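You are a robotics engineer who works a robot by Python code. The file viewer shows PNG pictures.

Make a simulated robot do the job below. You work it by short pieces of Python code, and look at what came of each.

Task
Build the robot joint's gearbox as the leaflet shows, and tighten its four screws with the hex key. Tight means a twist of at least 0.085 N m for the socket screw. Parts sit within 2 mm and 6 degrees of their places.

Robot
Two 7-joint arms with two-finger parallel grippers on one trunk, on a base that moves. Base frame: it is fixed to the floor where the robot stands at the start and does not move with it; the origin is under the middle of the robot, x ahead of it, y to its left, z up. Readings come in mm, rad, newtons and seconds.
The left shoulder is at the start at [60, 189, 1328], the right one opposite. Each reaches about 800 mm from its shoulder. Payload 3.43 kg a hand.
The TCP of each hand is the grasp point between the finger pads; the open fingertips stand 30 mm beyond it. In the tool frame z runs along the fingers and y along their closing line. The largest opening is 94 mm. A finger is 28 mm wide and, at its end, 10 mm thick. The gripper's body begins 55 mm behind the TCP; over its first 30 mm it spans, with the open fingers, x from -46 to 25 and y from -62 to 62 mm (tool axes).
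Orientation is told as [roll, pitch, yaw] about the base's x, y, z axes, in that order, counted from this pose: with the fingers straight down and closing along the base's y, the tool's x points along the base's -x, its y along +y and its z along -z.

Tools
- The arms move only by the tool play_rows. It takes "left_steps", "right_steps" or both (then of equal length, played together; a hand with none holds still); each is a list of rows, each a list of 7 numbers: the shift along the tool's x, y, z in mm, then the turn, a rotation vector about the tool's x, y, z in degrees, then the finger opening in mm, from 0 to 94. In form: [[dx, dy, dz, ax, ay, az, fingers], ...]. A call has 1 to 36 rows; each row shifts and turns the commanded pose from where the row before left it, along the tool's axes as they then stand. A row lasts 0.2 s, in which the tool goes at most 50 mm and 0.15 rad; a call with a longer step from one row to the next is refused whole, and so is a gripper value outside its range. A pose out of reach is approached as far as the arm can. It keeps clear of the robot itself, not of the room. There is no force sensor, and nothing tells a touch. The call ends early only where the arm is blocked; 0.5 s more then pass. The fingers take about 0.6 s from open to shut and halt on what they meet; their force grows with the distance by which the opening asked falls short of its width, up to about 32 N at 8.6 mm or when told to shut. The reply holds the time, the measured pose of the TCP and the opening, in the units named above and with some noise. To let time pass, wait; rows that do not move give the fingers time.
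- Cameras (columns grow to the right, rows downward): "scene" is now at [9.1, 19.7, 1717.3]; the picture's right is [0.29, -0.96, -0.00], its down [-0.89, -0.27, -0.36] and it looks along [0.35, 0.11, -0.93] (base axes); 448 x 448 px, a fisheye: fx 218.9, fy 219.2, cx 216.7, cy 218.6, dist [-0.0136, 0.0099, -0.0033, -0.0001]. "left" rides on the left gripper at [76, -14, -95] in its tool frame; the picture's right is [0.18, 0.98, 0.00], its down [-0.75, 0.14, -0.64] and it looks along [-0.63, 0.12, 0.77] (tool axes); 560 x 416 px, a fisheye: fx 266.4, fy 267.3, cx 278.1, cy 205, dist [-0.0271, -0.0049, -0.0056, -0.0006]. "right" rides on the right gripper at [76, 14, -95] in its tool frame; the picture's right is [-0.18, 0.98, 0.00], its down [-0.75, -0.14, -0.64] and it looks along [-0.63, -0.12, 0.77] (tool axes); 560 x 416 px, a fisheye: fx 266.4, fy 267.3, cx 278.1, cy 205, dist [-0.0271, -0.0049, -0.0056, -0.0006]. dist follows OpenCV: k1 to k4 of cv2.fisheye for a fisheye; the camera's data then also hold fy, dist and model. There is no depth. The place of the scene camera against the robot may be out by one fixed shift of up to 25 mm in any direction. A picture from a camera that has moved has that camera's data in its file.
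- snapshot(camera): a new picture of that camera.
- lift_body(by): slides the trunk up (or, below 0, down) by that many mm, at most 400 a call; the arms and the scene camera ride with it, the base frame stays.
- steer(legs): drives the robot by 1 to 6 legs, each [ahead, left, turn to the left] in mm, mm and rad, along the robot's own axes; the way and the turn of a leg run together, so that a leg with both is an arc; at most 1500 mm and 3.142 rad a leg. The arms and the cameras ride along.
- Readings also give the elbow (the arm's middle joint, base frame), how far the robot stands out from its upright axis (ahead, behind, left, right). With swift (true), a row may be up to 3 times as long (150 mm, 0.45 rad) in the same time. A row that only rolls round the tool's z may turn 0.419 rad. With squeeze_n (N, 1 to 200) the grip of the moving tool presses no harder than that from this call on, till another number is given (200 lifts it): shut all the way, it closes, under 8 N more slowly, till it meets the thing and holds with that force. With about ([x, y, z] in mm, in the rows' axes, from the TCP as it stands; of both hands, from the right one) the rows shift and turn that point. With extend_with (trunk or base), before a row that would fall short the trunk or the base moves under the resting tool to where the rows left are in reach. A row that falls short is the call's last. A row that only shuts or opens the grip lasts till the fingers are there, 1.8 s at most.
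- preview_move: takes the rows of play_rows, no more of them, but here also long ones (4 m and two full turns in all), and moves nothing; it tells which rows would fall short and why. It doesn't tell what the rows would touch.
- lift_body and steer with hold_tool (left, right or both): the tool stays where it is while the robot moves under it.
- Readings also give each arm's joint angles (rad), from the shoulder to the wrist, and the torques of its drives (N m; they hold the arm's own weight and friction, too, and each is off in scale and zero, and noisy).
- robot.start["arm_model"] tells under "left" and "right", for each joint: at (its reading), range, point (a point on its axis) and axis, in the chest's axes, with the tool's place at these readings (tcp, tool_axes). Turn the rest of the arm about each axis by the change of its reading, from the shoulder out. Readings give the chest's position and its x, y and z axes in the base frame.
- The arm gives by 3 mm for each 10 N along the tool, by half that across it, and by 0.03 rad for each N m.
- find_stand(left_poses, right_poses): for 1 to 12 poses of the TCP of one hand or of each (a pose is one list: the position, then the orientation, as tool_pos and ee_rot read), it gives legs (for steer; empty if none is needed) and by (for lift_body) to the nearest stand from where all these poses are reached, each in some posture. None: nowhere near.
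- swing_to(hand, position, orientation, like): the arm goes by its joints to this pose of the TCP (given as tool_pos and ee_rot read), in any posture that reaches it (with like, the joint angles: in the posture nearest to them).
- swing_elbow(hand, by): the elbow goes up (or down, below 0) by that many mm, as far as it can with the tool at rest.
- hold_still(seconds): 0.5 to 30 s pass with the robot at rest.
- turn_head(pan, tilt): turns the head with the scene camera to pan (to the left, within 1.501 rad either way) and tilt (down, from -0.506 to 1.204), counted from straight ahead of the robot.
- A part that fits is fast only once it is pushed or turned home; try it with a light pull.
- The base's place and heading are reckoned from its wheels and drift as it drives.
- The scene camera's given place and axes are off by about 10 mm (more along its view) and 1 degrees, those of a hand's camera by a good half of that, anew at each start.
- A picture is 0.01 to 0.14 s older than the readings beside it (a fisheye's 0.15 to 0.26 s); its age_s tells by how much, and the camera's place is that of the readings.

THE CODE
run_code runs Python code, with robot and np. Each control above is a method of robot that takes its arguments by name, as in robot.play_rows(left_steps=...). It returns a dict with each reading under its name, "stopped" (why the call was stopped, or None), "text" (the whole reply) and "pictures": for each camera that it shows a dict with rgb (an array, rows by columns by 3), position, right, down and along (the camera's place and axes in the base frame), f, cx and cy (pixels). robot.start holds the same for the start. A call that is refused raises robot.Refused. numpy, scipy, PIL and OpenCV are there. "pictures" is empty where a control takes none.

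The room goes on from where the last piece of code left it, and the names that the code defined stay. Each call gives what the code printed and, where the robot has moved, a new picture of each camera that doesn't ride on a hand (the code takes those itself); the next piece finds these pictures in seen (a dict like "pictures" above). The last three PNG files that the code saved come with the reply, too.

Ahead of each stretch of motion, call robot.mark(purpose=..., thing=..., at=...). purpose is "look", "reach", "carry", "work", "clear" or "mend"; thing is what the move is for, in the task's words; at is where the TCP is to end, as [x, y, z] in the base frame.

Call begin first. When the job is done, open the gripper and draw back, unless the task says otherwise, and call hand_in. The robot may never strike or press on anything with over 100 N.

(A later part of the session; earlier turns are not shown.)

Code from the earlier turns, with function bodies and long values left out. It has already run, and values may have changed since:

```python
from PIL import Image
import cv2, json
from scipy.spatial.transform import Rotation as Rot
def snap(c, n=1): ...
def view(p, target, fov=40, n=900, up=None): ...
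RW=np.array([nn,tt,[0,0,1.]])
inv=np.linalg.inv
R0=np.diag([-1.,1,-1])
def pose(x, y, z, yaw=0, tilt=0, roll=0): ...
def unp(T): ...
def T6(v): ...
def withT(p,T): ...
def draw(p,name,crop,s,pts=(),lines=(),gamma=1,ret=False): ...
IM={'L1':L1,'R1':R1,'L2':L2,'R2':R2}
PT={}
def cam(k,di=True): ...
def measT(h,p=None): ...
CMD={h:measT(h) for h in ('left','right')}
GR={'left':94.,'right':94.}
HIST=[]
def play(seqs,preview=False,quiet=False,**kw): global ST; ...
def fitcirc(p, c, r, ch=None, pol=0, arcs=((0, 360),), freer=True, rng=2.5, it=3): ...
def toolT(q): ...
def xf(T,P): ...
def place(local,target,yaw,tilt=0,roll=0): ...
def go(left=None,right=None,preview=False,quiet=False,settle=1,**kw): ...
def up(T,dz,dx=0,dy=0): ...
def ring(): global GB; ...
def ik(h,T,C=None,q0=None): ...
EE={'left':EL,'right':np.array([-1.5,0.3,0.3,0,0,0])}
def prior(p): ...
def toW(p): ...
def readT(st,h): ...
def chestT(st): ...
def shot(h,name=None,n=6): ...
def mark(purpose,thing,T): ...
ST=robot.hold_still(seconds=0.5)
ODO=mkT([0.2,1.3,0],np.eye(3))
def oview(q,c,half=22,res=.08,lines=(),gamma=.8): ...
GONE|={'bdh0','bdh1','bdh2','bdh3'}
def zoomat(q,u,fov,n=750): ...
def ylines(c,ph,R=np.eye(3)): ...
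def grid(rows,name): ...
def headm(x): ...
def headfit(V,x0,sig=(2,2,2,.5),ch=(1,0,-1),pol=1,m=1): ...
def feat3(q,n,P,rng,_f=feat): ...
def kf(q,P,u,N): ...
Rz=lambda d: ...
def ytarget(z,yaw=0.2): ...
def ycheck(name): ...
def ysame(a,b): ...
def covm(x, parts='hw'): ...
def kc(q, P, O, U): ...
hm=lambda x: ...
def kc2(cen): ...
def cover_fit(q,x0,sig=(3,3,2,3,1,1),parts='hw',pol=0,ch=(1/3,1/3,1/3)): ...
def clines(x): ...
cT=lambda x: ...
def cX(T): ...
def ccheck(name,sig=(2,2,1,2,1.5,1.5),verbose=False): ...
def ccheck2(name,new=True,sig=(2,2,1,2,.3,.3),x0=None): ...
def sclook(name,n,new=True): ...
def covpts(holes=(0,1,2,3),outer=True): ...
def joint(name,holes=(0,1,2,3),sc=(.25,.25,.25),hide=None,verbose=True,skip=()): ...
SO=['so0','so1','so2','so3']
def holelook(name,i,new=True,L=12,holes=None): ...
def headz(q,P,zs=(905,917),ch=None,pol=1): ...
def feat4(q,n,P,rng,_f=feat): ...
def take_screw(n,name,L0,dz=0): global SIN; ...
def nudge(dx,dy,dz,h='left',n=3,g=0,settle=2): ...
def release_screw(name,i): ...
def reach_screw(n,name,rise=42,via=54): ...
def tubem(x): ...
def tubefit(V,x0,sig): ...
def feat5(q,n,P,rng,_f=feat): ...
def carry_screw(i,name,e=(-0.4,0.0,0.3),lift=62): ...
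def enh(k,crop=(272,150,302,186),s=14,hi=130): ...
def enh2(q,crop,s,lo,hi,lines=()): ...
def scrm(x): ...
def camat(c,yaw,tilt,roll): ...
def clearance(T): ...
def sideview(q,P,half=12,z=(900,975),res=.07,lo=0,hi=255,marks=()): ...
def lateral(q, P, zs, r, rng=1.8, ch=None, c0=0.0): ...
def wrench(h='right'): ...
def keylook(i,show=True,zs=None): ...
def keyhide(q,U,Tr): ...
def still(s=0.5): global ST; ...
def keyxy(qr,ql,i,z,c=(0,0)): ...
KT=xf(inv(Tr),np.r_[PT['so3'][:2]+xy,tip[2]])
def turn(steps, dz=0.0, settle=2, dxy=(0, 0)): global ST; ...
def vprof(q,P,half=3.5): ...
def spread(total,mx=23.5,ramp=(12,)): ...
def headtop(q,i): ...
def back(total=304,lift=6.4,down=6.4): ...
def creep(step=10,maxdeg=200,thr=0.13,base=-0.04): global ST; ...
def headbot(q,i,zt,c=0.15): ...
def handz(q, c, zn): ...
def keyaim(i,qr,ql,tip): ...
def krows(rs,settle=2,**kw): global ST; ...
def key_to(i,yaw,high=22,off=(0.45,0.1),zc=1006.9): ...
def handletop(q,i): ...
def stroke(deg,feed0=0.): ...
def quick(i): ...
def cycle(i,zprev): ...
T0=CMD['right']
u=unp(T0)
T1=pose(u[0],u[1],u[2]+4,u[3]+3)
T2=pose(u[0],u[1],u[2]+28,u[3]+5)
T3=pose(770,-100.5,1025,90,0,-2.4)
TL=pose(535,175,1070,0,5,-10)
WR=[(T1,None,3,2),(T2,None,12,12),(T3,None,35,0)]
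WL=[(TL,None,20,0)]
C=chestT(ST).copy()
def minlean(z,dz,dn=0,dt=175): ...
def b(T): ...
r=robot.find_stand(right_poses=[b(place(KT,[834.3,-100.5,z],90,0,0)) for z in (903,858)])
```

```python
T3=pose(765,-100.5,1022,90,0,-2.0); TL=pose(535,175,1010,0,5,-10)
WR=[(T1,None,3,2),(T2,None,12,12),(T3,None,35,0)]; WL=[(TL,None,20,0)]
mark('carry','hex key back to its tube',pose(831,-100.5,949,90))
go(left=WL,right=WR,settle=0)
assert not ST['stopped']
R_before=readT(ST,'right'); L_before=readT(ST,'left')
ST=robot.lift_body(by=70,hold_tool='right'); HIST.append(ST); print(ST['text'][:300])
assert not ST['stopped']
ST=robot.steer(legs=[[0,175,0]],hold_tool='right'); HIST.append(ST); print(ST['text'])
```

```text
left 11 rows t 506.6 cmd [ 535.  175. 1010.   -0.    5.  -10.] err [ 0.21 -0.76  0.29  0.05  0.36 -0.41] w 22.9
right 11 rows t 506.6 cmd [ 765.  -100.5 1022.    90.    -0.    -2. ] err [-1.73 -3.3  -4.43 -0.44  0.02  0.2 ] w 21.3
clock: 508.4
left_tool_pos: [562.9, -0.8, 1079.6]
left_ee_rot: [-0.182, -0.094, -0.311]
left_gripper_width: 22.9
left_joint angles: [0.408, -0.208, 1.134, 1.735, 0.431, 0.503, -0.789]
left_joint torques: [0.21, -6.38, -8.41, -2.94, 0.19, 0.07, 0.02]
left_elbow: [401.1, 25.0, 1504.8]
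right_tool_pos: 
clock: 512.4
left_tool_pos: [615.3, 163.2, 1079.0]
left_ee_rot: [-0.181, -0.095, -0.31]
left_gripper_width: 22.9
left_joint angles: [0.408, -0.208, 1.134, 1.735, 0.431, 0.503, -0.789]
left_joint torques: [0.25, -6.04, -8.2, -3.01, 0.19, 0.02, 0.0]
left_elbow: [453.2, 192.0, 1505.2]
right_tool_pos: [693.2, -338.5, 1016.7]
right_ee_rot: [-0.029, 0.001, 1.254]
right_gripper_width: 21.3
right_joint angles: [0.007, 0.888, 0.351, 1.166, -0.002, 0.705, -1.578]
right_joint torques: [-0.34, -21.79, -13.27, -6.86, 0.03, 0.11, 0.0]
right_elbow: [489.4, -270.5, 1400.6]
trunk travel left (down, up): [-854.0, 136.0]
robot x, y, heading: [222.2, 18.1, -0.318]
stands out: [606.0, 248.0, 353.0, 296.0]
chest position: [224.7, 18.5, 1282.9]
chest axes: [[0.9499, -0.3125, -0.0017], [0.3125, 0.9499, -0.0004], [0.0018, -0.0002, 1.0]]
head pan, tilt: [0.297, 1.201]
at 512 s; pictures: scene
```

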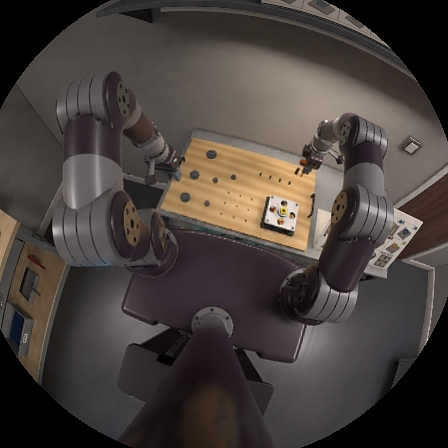

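```python
ST['odo']=ODO.copy()
print(unp(readT(ST,'right')),unp(readT(ST,'left')),unp(R_before),EE)
CMD['right']=readT(ST,'right'); CMD['left']=readT(ST,'left')
import time; time.sleep(1)
p=shot('right','R58',12)
print(unp(measT('right',p)))
tb=PT['tube']
circ=lambda c,r:np.array([[c[0]+r*np.cos(a),c[1]+r*np.sin(a),c[2]] for a in np.linspace(0,2*np.pi,40)])
q0=withT(p,prior(p))
draw(q0,'r.png',(0,0,560,416),2,lines=[circ(tb,7)]+[circ(PT['tb%d'%k],5) for k in range(4)]+[circ(np.r_[PT[s][:2],908.4],4.6) for s in SO],gamma=.8)
```

```text
[ 764.07 -106.42 1016.7    89.85   -0.06   -1.66] [ 534.95  346.65 1079.      0.24    5.44  -10.37] [ 764.28 -104.44 1018.     89.45    0.06   -1.78] {'left': array([ 0.2, -0.4,  0. , -0.1,  0.1,  0. ]), 'right': array([-0.29,  0.71, -2.03, -0.33, -0.05,  0.18])}
[ 764.66 -106.51 1017.21   90.03   -0.01   -1.77]
at 512 s; pictures: r.png
```

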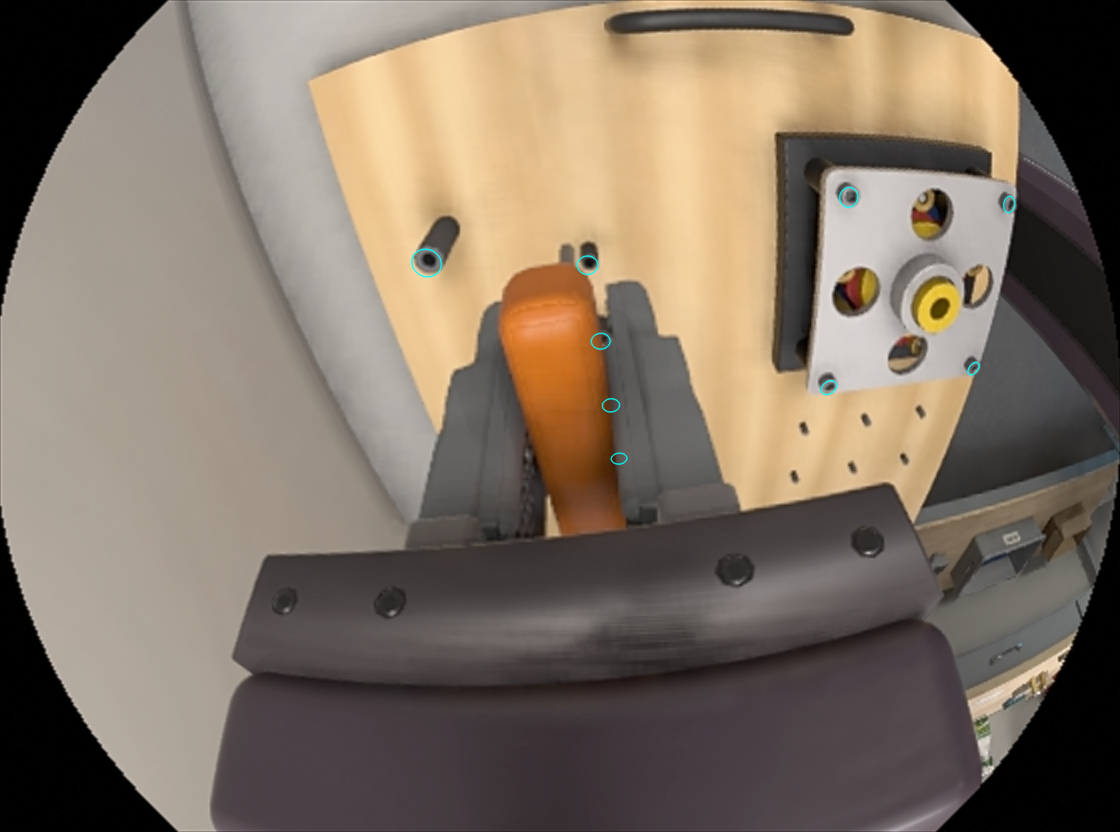

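```python
print(GONE)
q,Cc=joint('R58',holes=[],sc=(.1,.1,.1))
Tr=toolT(q); print(unp(Tr))
c,r,rms=fitcirc(q,tb,7,pol=1,arcs=((-20,200),)); print(c,r,rms)
c2,r2,rms=fitcirc(q,tb,3.5,pol=1); print(c2,r2,rms)
grid([[oview(q,tb,half=14,res=.05,lines=[circ(c,r),circ(c2,r2)]),oview(q,tb,half=14,res=.05),draw(q,'r.png',(265,108,305,148),14,pts=[xf(Tr,KT)],gamma=.8,ret=True)]],'y.png')
```

```text
{'rH', 'so2', 'bdh0', 'pin0', 'rF', 'pin4', 'pin8', 'pin1', 'so1', 'rG', 'pin5', 'pin2', 'rA', 'shaft', 'bdh2', 'rD', 'sc3', 'sc0', 'bdh3', 'pin7', 'yhub', 'sc1', 'rE', 'rI', 'sc2', 'bdh1', 'so3', 'rB', 'so0', 'pin3', 'rC', 'pin6'}
R58 n 5 169 cover d [-0.01 -0.   -0.02] edge [-0.2   0.    2.01] rms 0.16 true-cmd [ 0.25  0.86 -0.65  0.08  0.14 -0.01]
[ 764.32 -105.56 1016.05   89.93    0.09   -1.67]
[ 830.99 -100.89  895.3 ] 7.7302016246755665 0.2569357020559631
[833.55 -99.15 895.3 ] 5.097195469262534 0.453454308370287
at 512 s; pictures: y.png
```

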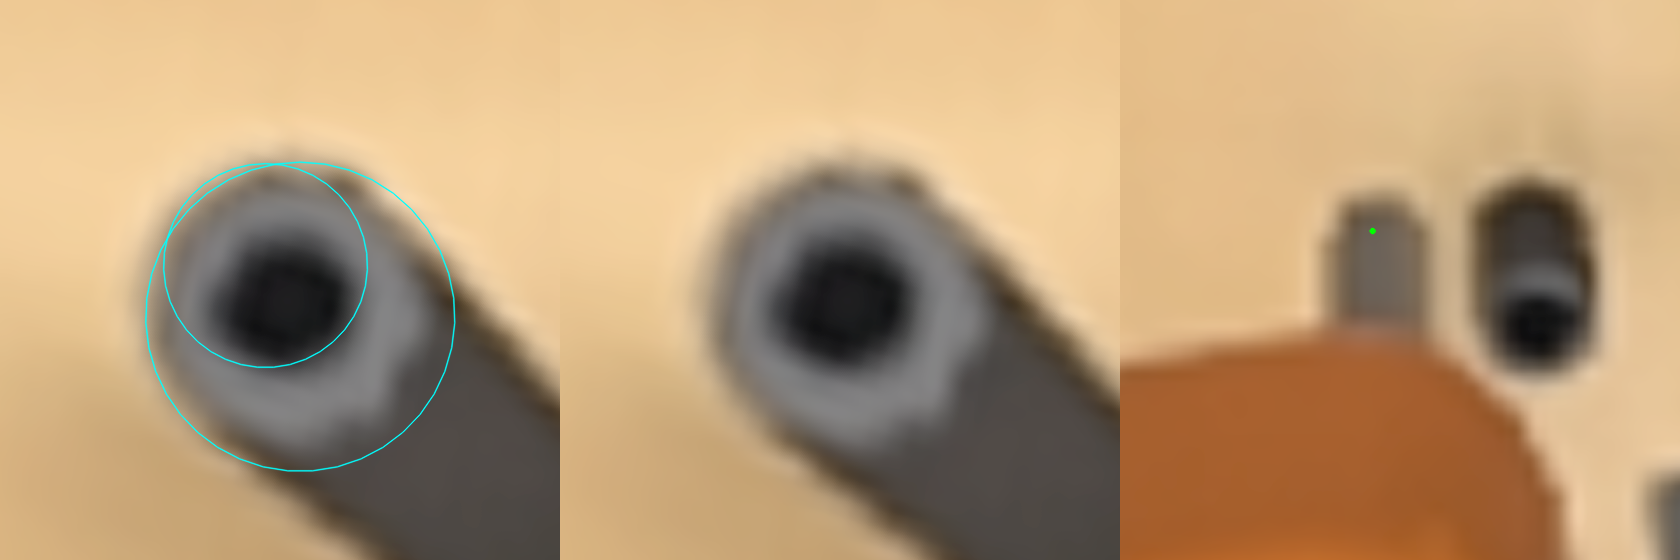

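```python
CMD['right']=Tr.copy(); EE['right']=np.zeros(6)
TB=np.array([831.7,-100.1,895.3])
Ta=place(KT,TB+[-.2,0,7.5],90,0,-1.9); Tm=up(Ta,14,-3)
Te=place(KT,TB+[.8,0,-37],90,0,-1.9)
r=go(right=[(Tm,None,22,12),(Ta,None,6,0),(Te,None,20,0)],preview=True)
if 'every row is in reach' in r['text']:
    go(right=[(Tm,None,22,12),(Ta,None,6,0)],settle=4)
    p=shot('right','R59',12); q,Cc=joint('R59',holes=[],sc=(.1,.1,.1)); Tr=toolT(q); print(unp(Tr),xf(Tr,KT),ST['right_joint angles'])
    grid([[oview(q,TB,half=14,res=.05,lines=[circ(TB,7),circ(TB,3.5)]),oview(q,TB,half=14,res=.05),draw(q,'r.png',(262,100,306,140),14,pts=[xf(Tr,KT)],gamma=.8,ret=True)]],'y.png')
```

```text
10 rows: every row is in reach
right 11 rows t 515.2 cmd [828.33 -99.55 992.85  90.    -0.    -1.9 ] err [ 0.53 -1.26  0.58  0.   -0.07  0.12] w 21.3
R59 n 5 155 cover d [-0.01  0.01 -0.03] edge [-0.15 -0.    1.56] rms 0.16 true-cmd [ 1.56 -0.29  0.35 -0.02  0.08  0.18]
[829.89 -99.85 993.2   89.98   0.08  -1.72] [ 832.78 -100.26  903.14] [-0.007, 1.25, 0.152, 0.773, -0.002, 0.937, -1.564]
at 515 s; pictures: scene, y.png
```

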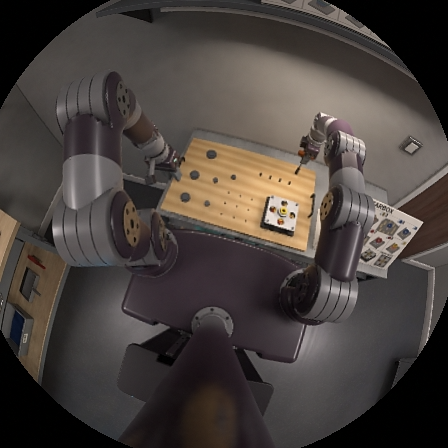

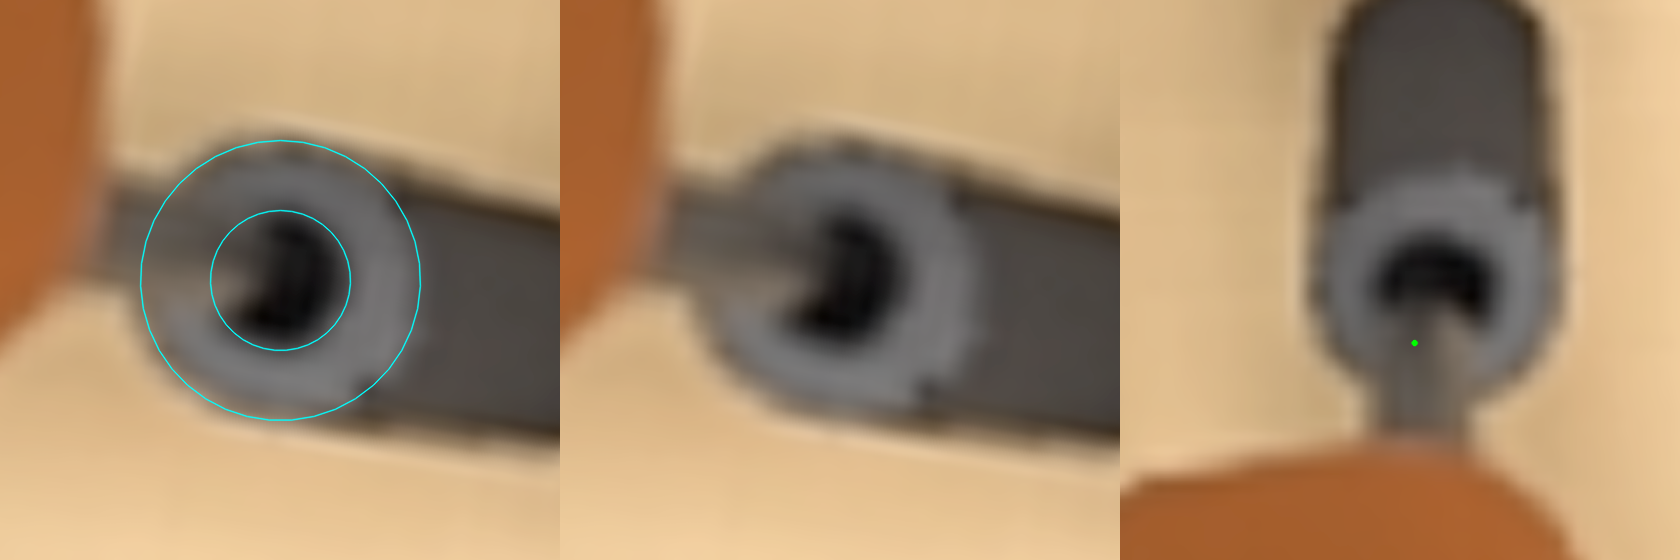

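```python
print(wrench())
T0=CMD['right']
seq=[(up(T0,dz,dn,.35),0) for dz,dn in [(-2,-.9),(-4,-.9),(-6,-.88),(-8,-.85),(-10,-.82),(-12,-.8)]]
play({'right':seq+[seq[-1]]*3}); print(wrench())
p=shot('right','R60',12); q,Cc=joint('R60',holes=[],sc=(.1,.1,.1)); Tr=toolT(q); print(unp(Tr),xf(Tr,KT),ST['right_joint angles'])
grid([[oview(q,TB,half=14,res=.05,lines=[circ(TB,7),circ(TB,3.5)]),draw(q,'r.png',(262,100,306,140),14,pts=[xf(Tr,KT)],gamma=.8,ret=True)]],'y.png')
```

```text
[-0.25, -25.26, -14.09, -7.58, 0.05, 0.17, -0.04]
right 9 rows t 517.1 cmd [827.53 -99.2  980.85  90.    -0.    -1.9 ] err [ 0.52 -0.4   6.14  0.11 -0.01  0.18] w 21.3
[-0.18, -19.89, -10.28, -5.53, 0.11, -0.56, -0.04]
R60 n 5 139 cover d [-0.   -0.   -0.04] edge [-0.16  0.    1.46] rms 0.17 true-cmd [ 1.12  0.96  4.7  -0.05  0.1   0.32]
[828.65 -98.25 985.55  89.95   0.1   -1.58] [831.31 -98.64 895.48] [-0.007, 1.279, 0.141, 0.749, -0.002, 0.941, -1.564]
at 517 s; pictures: scene, y.png
```

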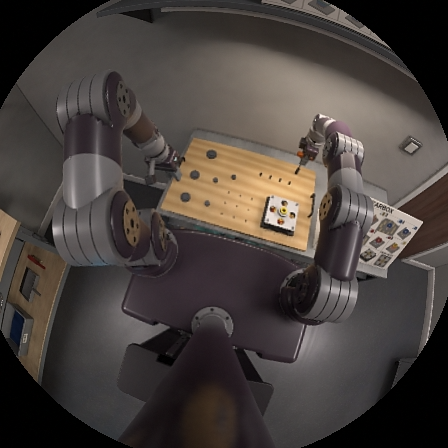

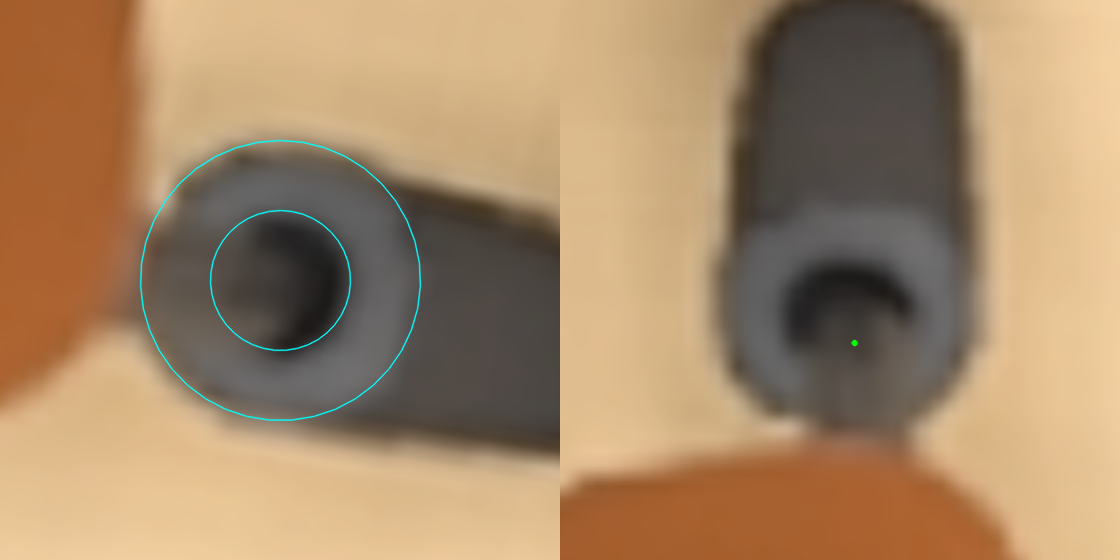

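```python
for n in ['R58','R59','R60']:
    print(n,unp(toolT(cam(n))),unp(readT(IM[n]['st'],'right')),unp(measT('right',IM[n])),unp(IM[n]['cmd']))
mark('mend','hex key back into its tube',Te)
T0=CMD['right']
seq=[(up(T0,dz,dn,dt),0) for dz,dn,dt in [(3,0,-.4),(5.5,.35,-1.1),(6,.35,-1.1)]]
play({'right':seq+[seq[-1]]*4}); print(wrench())
p=shot('right','R61',12); q,Cc=joint('R61',holes=[],sc=(.1,.1,.1)); Tr=toolT(q); print(unp(Tr),xf(Tr,KT),ST['right_joint angles'])
grid([[oview(q,TB,half=14,res=.05,lines=[circ(TB,7),circ(TB,3.5)]),draw(q,'r.png',(262,100,306,140),14,pts=[xf(Tr,KT)],gamma=.8,ret=True)]],'y.png')
```

```text
R58 [ 764.32 -105.56 1016.05   89.93    0.09   -1.67] [ 764.07 -106.42 1016.7    89.85   -0.06   -1.66] [ 764.66 -106.51 1017.21   90.03   -0.01   -1.77] [ 764.07 -106.42 1016.7    89.85   -0.06   -1.66]
R59 [829.89 -99.85 993.2   89.98   0.08  -1.72] [827.85 -99.47 994.4   89.85  -0.06  -1.66] [ 828.86 -100.81  993.43   90.     -0.07   -1.78] [828.33 -99.55 992.85  90.    -0.    -1.9 ]
R60 [828.65 -98.25 985.55  89.95   0.1   -1.58] [ 828.07 -100.14  986.7    89.85   -0.06   -1.6 ] [828.05 -99.6  986.99  90.11  -0.01  -1.72] [827.53 -99.2  980.85  90.    -0.    -1.9 ]
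right 7 rows t 518.6 cmd [ 827.88 -100.3   986.85   90.     -0.     -1.9 ] err [ 1.   -2.11  2.79 -0.01 -0.05  0.19] w 21.3
[-0.06, -24.63, -14.24, -7.93, 0.08, 0.12, -0.05]
R61 n 5 146 cover d [-0.01 -0.01 -0.04] edge [-0.18  0.    1.68] rms 0.17 true-cmd [ 1.26  0.14  0.95 -0.05  0.07  0.18]
[ 829.14 -100.17  987.81   89.95    0.07   -1.72] [ 832.03 -100.61  897.74] [-0.005, 1.264, 0.15, 0.763, -0.002, 0.934, -1.566]
at 519 s; pictures: scene, y.png
```

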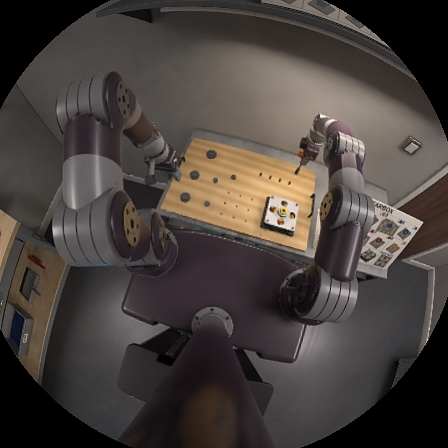

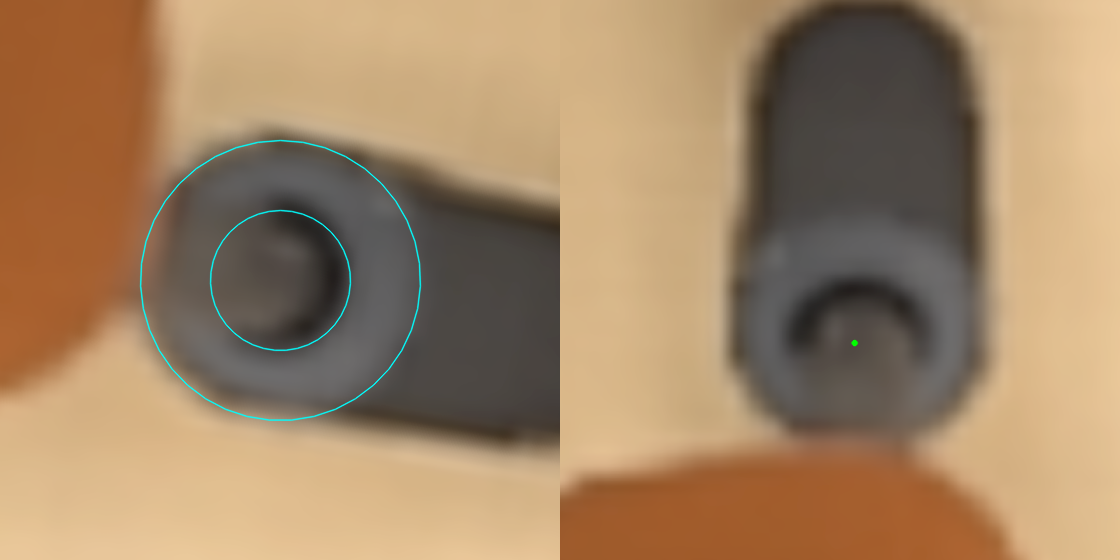

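```python
mark('carry','hex key back into its tube',Te)
T0=CMD['right']
seq=[(up(T0,dz,dn,dt),0) for dz,dn,dt in [(-1.5,0,.1),(-3,0,.15),(-4.5,0.03,.15),(-6,0.05,.15)]]
play({'right':seq+[seq[-1]]*3}); print(wrench())
p=shot('right','R62',12); q,Cc=joint('R62',holes=[],sc=(.1,.1,.1)); Tr=toolT(q); print(unp(Tr),xf(Tr,KT),ST['right_joint angles'])
grid([[oview(q,TB,half=14,res=.05,lines=[circ(TB,7),circ(TB,3.5)]),draw(q,'r.png',(262,100,306,140),14,pts=[xf(Tr,KT)],gamma=.8,ret=True)]],'y.png')
```

```text
right 7 rows t 520.1 cmd [ 827.93 -100.15  980.85   90.     -0.     -1.9 ] err [ 1.93 -0.8   1.55 -0.05  0.22  0.19] w 21.3
[0.84, -25.28, -14.28, -8.01, -0.22, -0.07, -0.05]
R62 n 6 132 cover d [ 0. -0.  0.] edge [-0.24  0.    1.87] rms 0.17 true-cmd [ 2.33 -0.38  1.57  0.05  0.23  0.28]
[ 830.27 -100.53  982.42   90.05    0.23   -1.62] [ 832.99 -100.72  892.35] [-0.002, 1.286, 0.145, 0.747, 0.003, 0.935, -1.573]
at 520 s; pictures: scene, y.png
```

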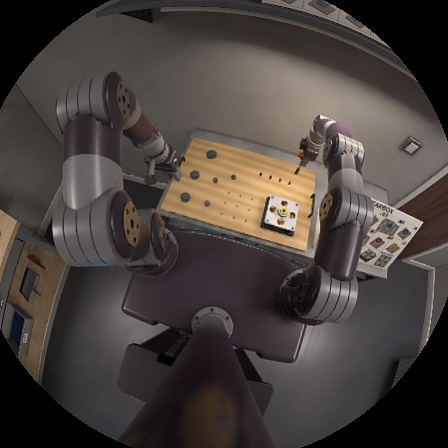

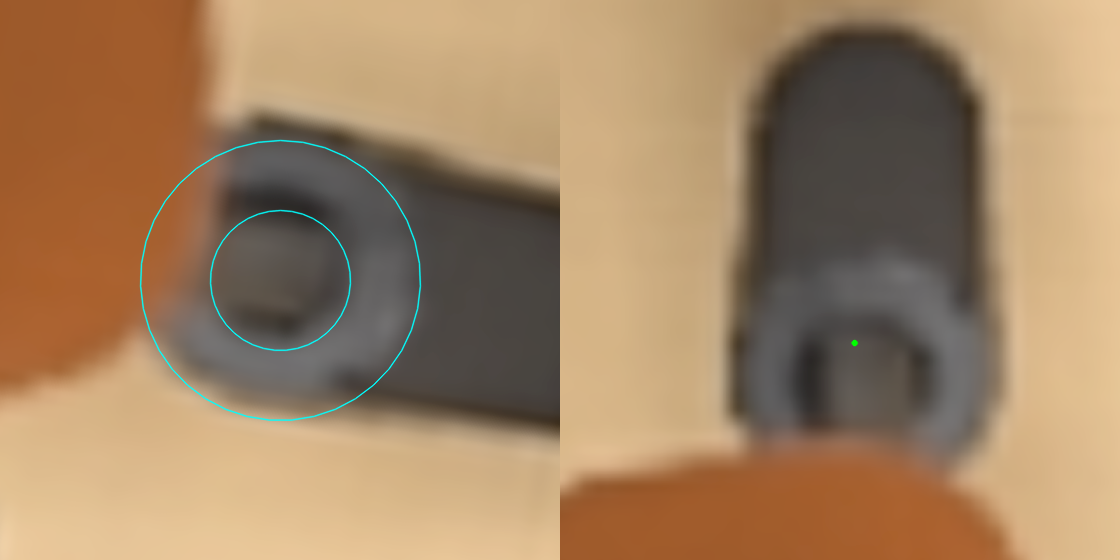

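```python
T0=CMD['right']
seq=[(up(T0,-d,0.5*d/34.5,min(.4,.06*d)),0) for d in (3,7,12,17,22,27,31,33.5,34.5)]
play({'right':seq+[seq[-1]]*3}); print(wrench())
p=shot('right','R63',12); q,Cc=joint('R63',holes=[],sc=(.1,.1,.1)); Tr=toolT(q); print(unp(Tr),xf(Tr,KT),ST['right_joint angles'])
draw(q,'r.png',(0,0,560,416),2,gamma=.8)
```

```text
right 12 rows t 522.6 cmd [828.43 -99.75 946.35  90.    -0.    -1.9 ] err [ 2.07 -2.6   2.25  0.09  0.    0.22] w 21.3
[0.23, -25.55, -14.09, -7.65, 0.03, -0.1, -0.06]
R63 n 6 90 cover d [0.01 0.02 0.01] edge [-0.25  0.    1.02] rms 0.14 true-cmd [ 2.87 -0.46  1.89  0.14  0.03  0.18]
[ 831.3  -100.22  948.24   90.14    0.03   -1.72] [ 834.2  -100.71  858.18] [-0.005, 1.395, 0.124, 0.672, 0.0, 0.92, -1.567]
at 523 s; pictures: scene, r.png
```

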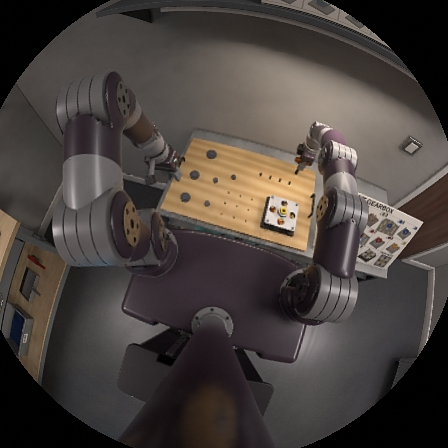

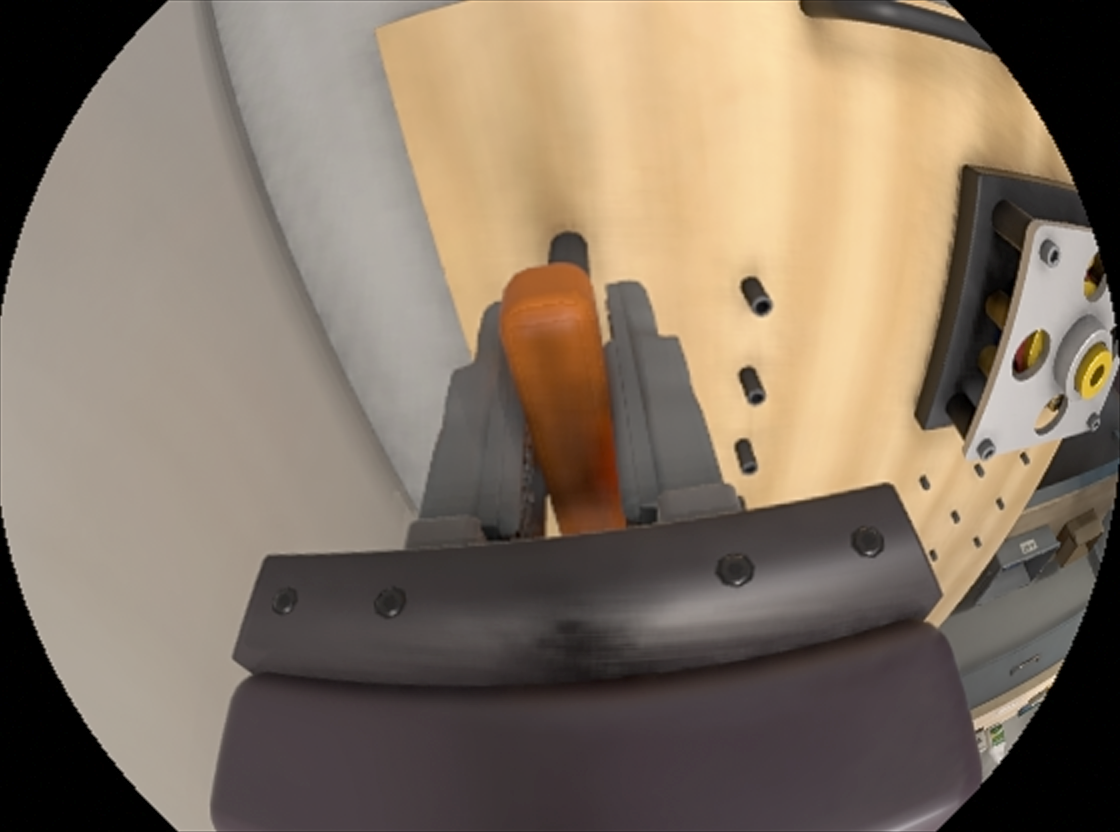

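```python
T0=CMD['right']
Tu=up(T0,68,-5); Tf=pose(700,-70,1100,90,0,-2)
GR0=GR['right']; GR['right']=56
r=go(right=[(Tu,56,20,10),(Tf,56,35,0)],preview=True); GR['right']=GR0
assert 'every row is in reach' in r['text']
mark('clear','hex key',Tf)
play({'right':[(T0,30),(T0,42),(T0,56),(T0,56)]}); 
assert ST['right_gripper_width']>50
go(right=[(Tu,56,20,10),(Tf,56,35,0)],settle=3)
p=shot('right','R64',16); q,Cc=joint('R64',holes=[],sc=(.5,.5,.5)); print(unp(toolT(q)))
draw(q,'r.png',(0,0,560,416),2,gamma=.8)
```

```text
11 rows: every row is in reach
right 4 rows t 524.4 cmd [828.43 -99.75 946.35  90.    -0.    -1.9 ] err [ 0.11 -1.07  0.51  0.02  0.05 -0.1 ] w 56.4
right 13 rows t 527.2 cmd [ 700.  -70. 1100.   90.   -0.   -2.] err [ 1.04 -0.55  1.87  0.11 -0.11 -0.06] w 56.4
R64 n 1 178 cover d [-0.17 -0.19 -0.02] edge [-0.21  0.    1.3 ] rms 0.13 true-cmd [ 0.71  1.04  0.38 -0.   -0.03  0.01]
[ 700.71  -68.96 1100.38   90.     -0.03   -1.99]
at 527 s; pictures: scene, r.png
```

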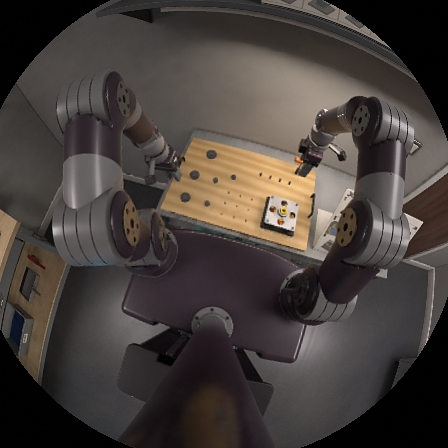

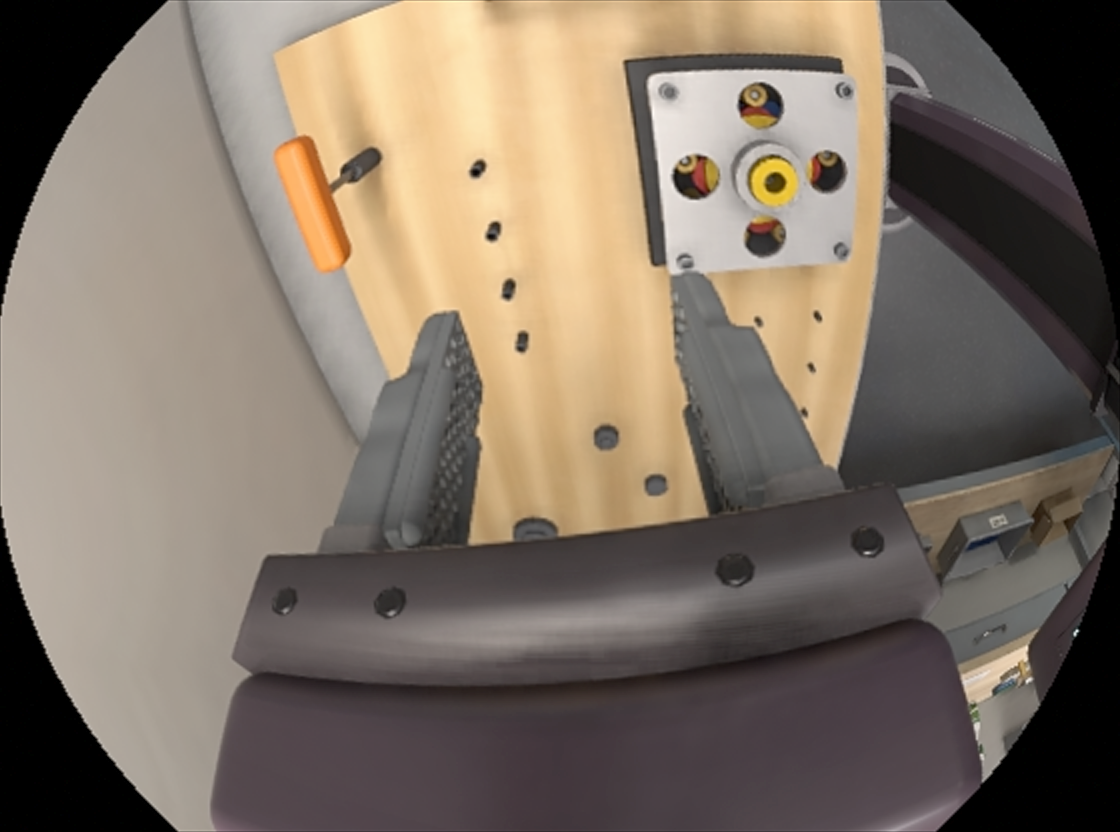

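```python
a=oview(q,np.array([832.3,-99.8,966.]),half=60,res=.2,lines=[[[821,-140,966],[843,-140,966],[843,-60,966],[821,-60,966],[821,-140,966]]])
b_=oview(q,np.r_[GB[:2],904.],half=78,res=.26)
grid([[a,b_]],'y.png')
ps=toW(snap('scene',16)); Image.fromarray(view(ps,[680,90,856],fov=55,n=1000)).save('s.png')
import glob,os
print(sorted(glob.glob('*.png'),key=os.path.getmtime)[:60]); print(list(IM)[:25])
```

```text
['o.png', 'l3.png', 'v2.png', 'v.png', 'l.png', 'l2.png', 'r.png', 'y.png', 's.png']
['L1', 'R1', 'L2', 'R2', 'L3', 'R3', 'L4', 'L5', 'L6', 'L7', 'L8', 'L9', 'L10', 'L11', 'L12', 'L13', 'L14', 'L15', 'L16g', 'L16', 'L17', 'L18', 'L19', 'L20', 'L21g']
at 527 s; pictures: y.png, s.png
```

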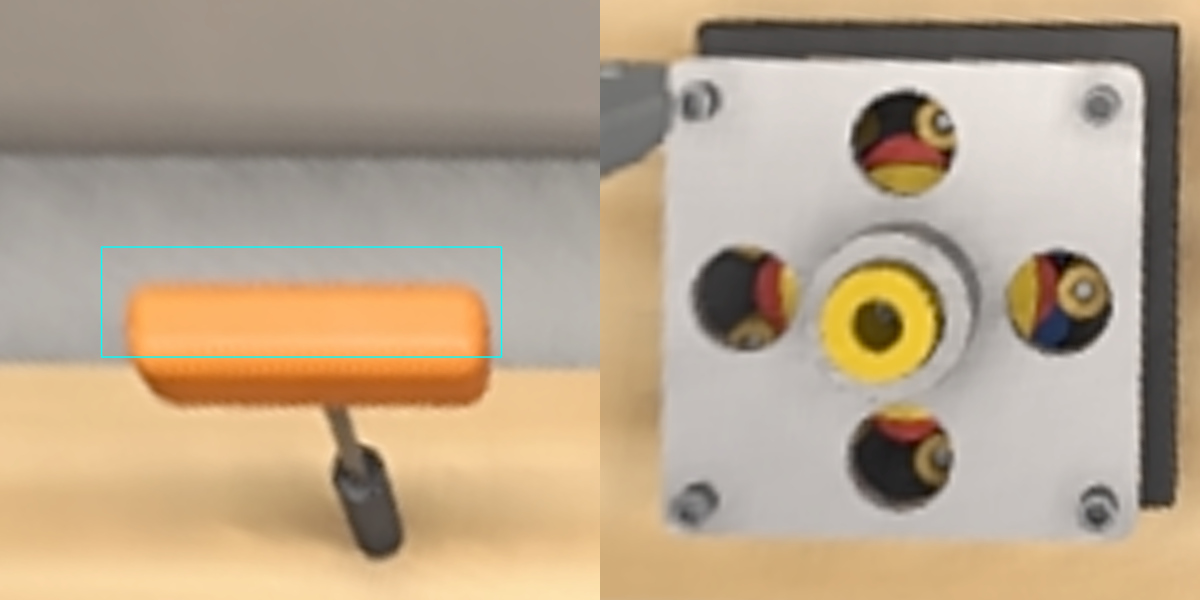

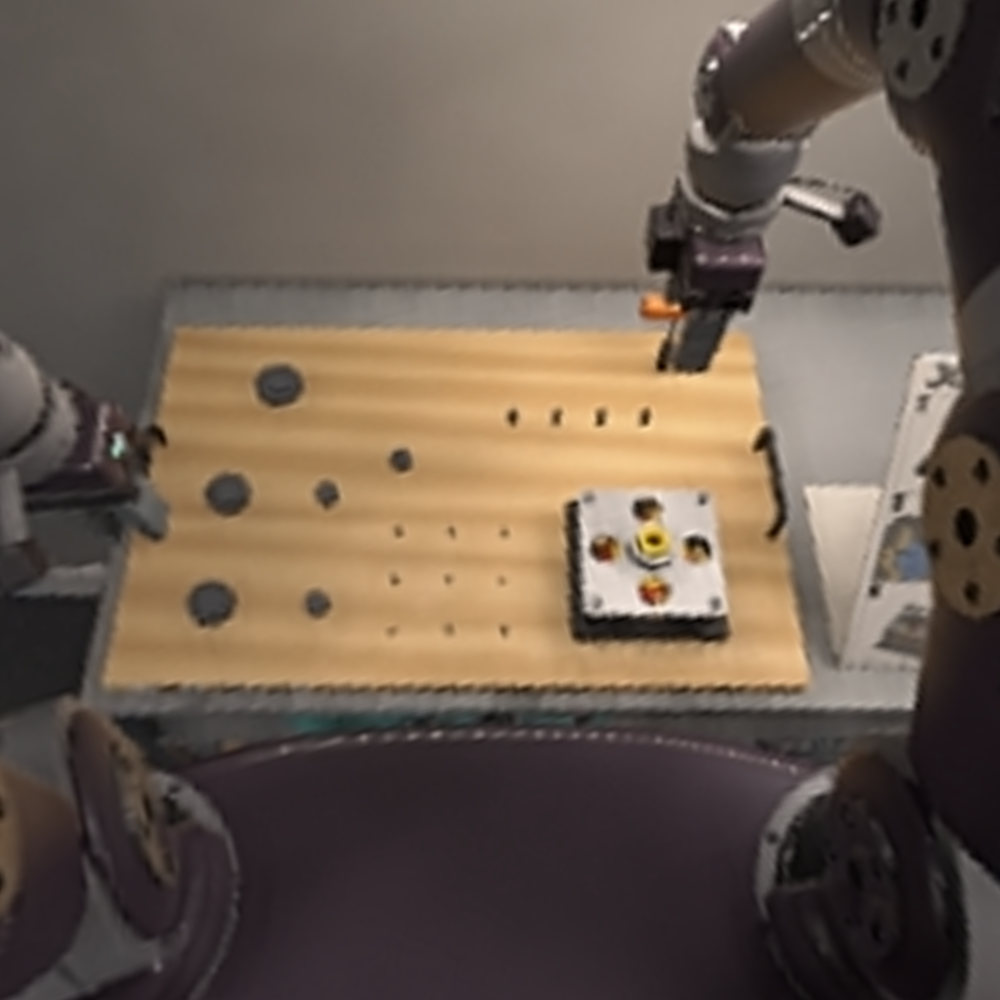

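```python
ims=[view(IM[n],[582,-446,970],fov=f,n=1100) for n,f in (('R1',95),)]
Image.fromarray(ims[0]).save('l.png')
for n in ('R1','R2'): print(n,IM[n]['position'])
Image.fromarray(view(IM['R2'],[582,-446,970],fov=95,n=1100)).save('l2.png')
```

```text
R1 [ 448.74 -163.01 1268.6 ]
R2 [ 446.55 -163.09 1155.6 ]
at 527 s; pictures: l.png, l2.png
```

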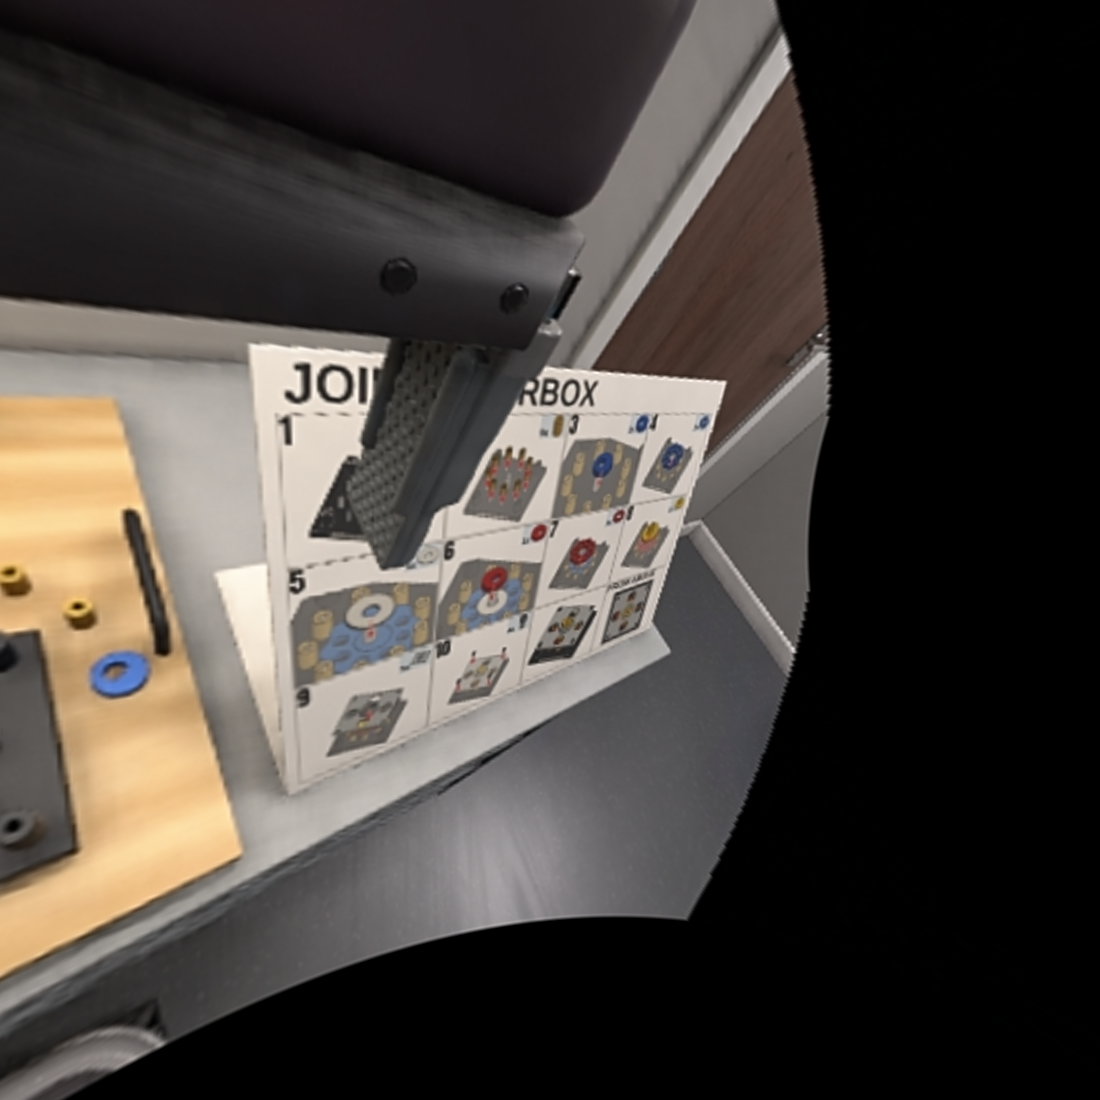

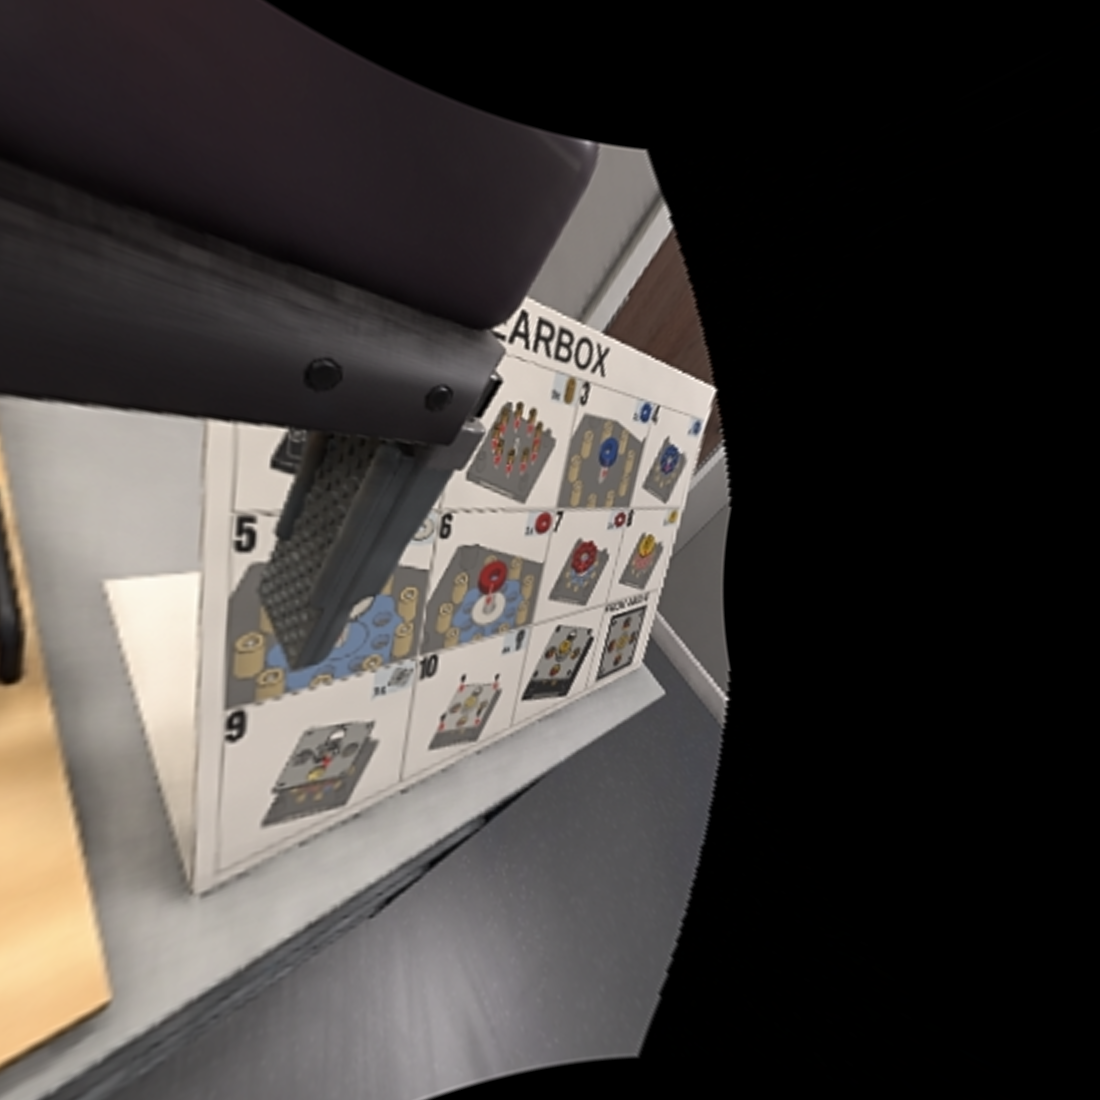

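Request:
hand_in()

```text
Handed in.
```

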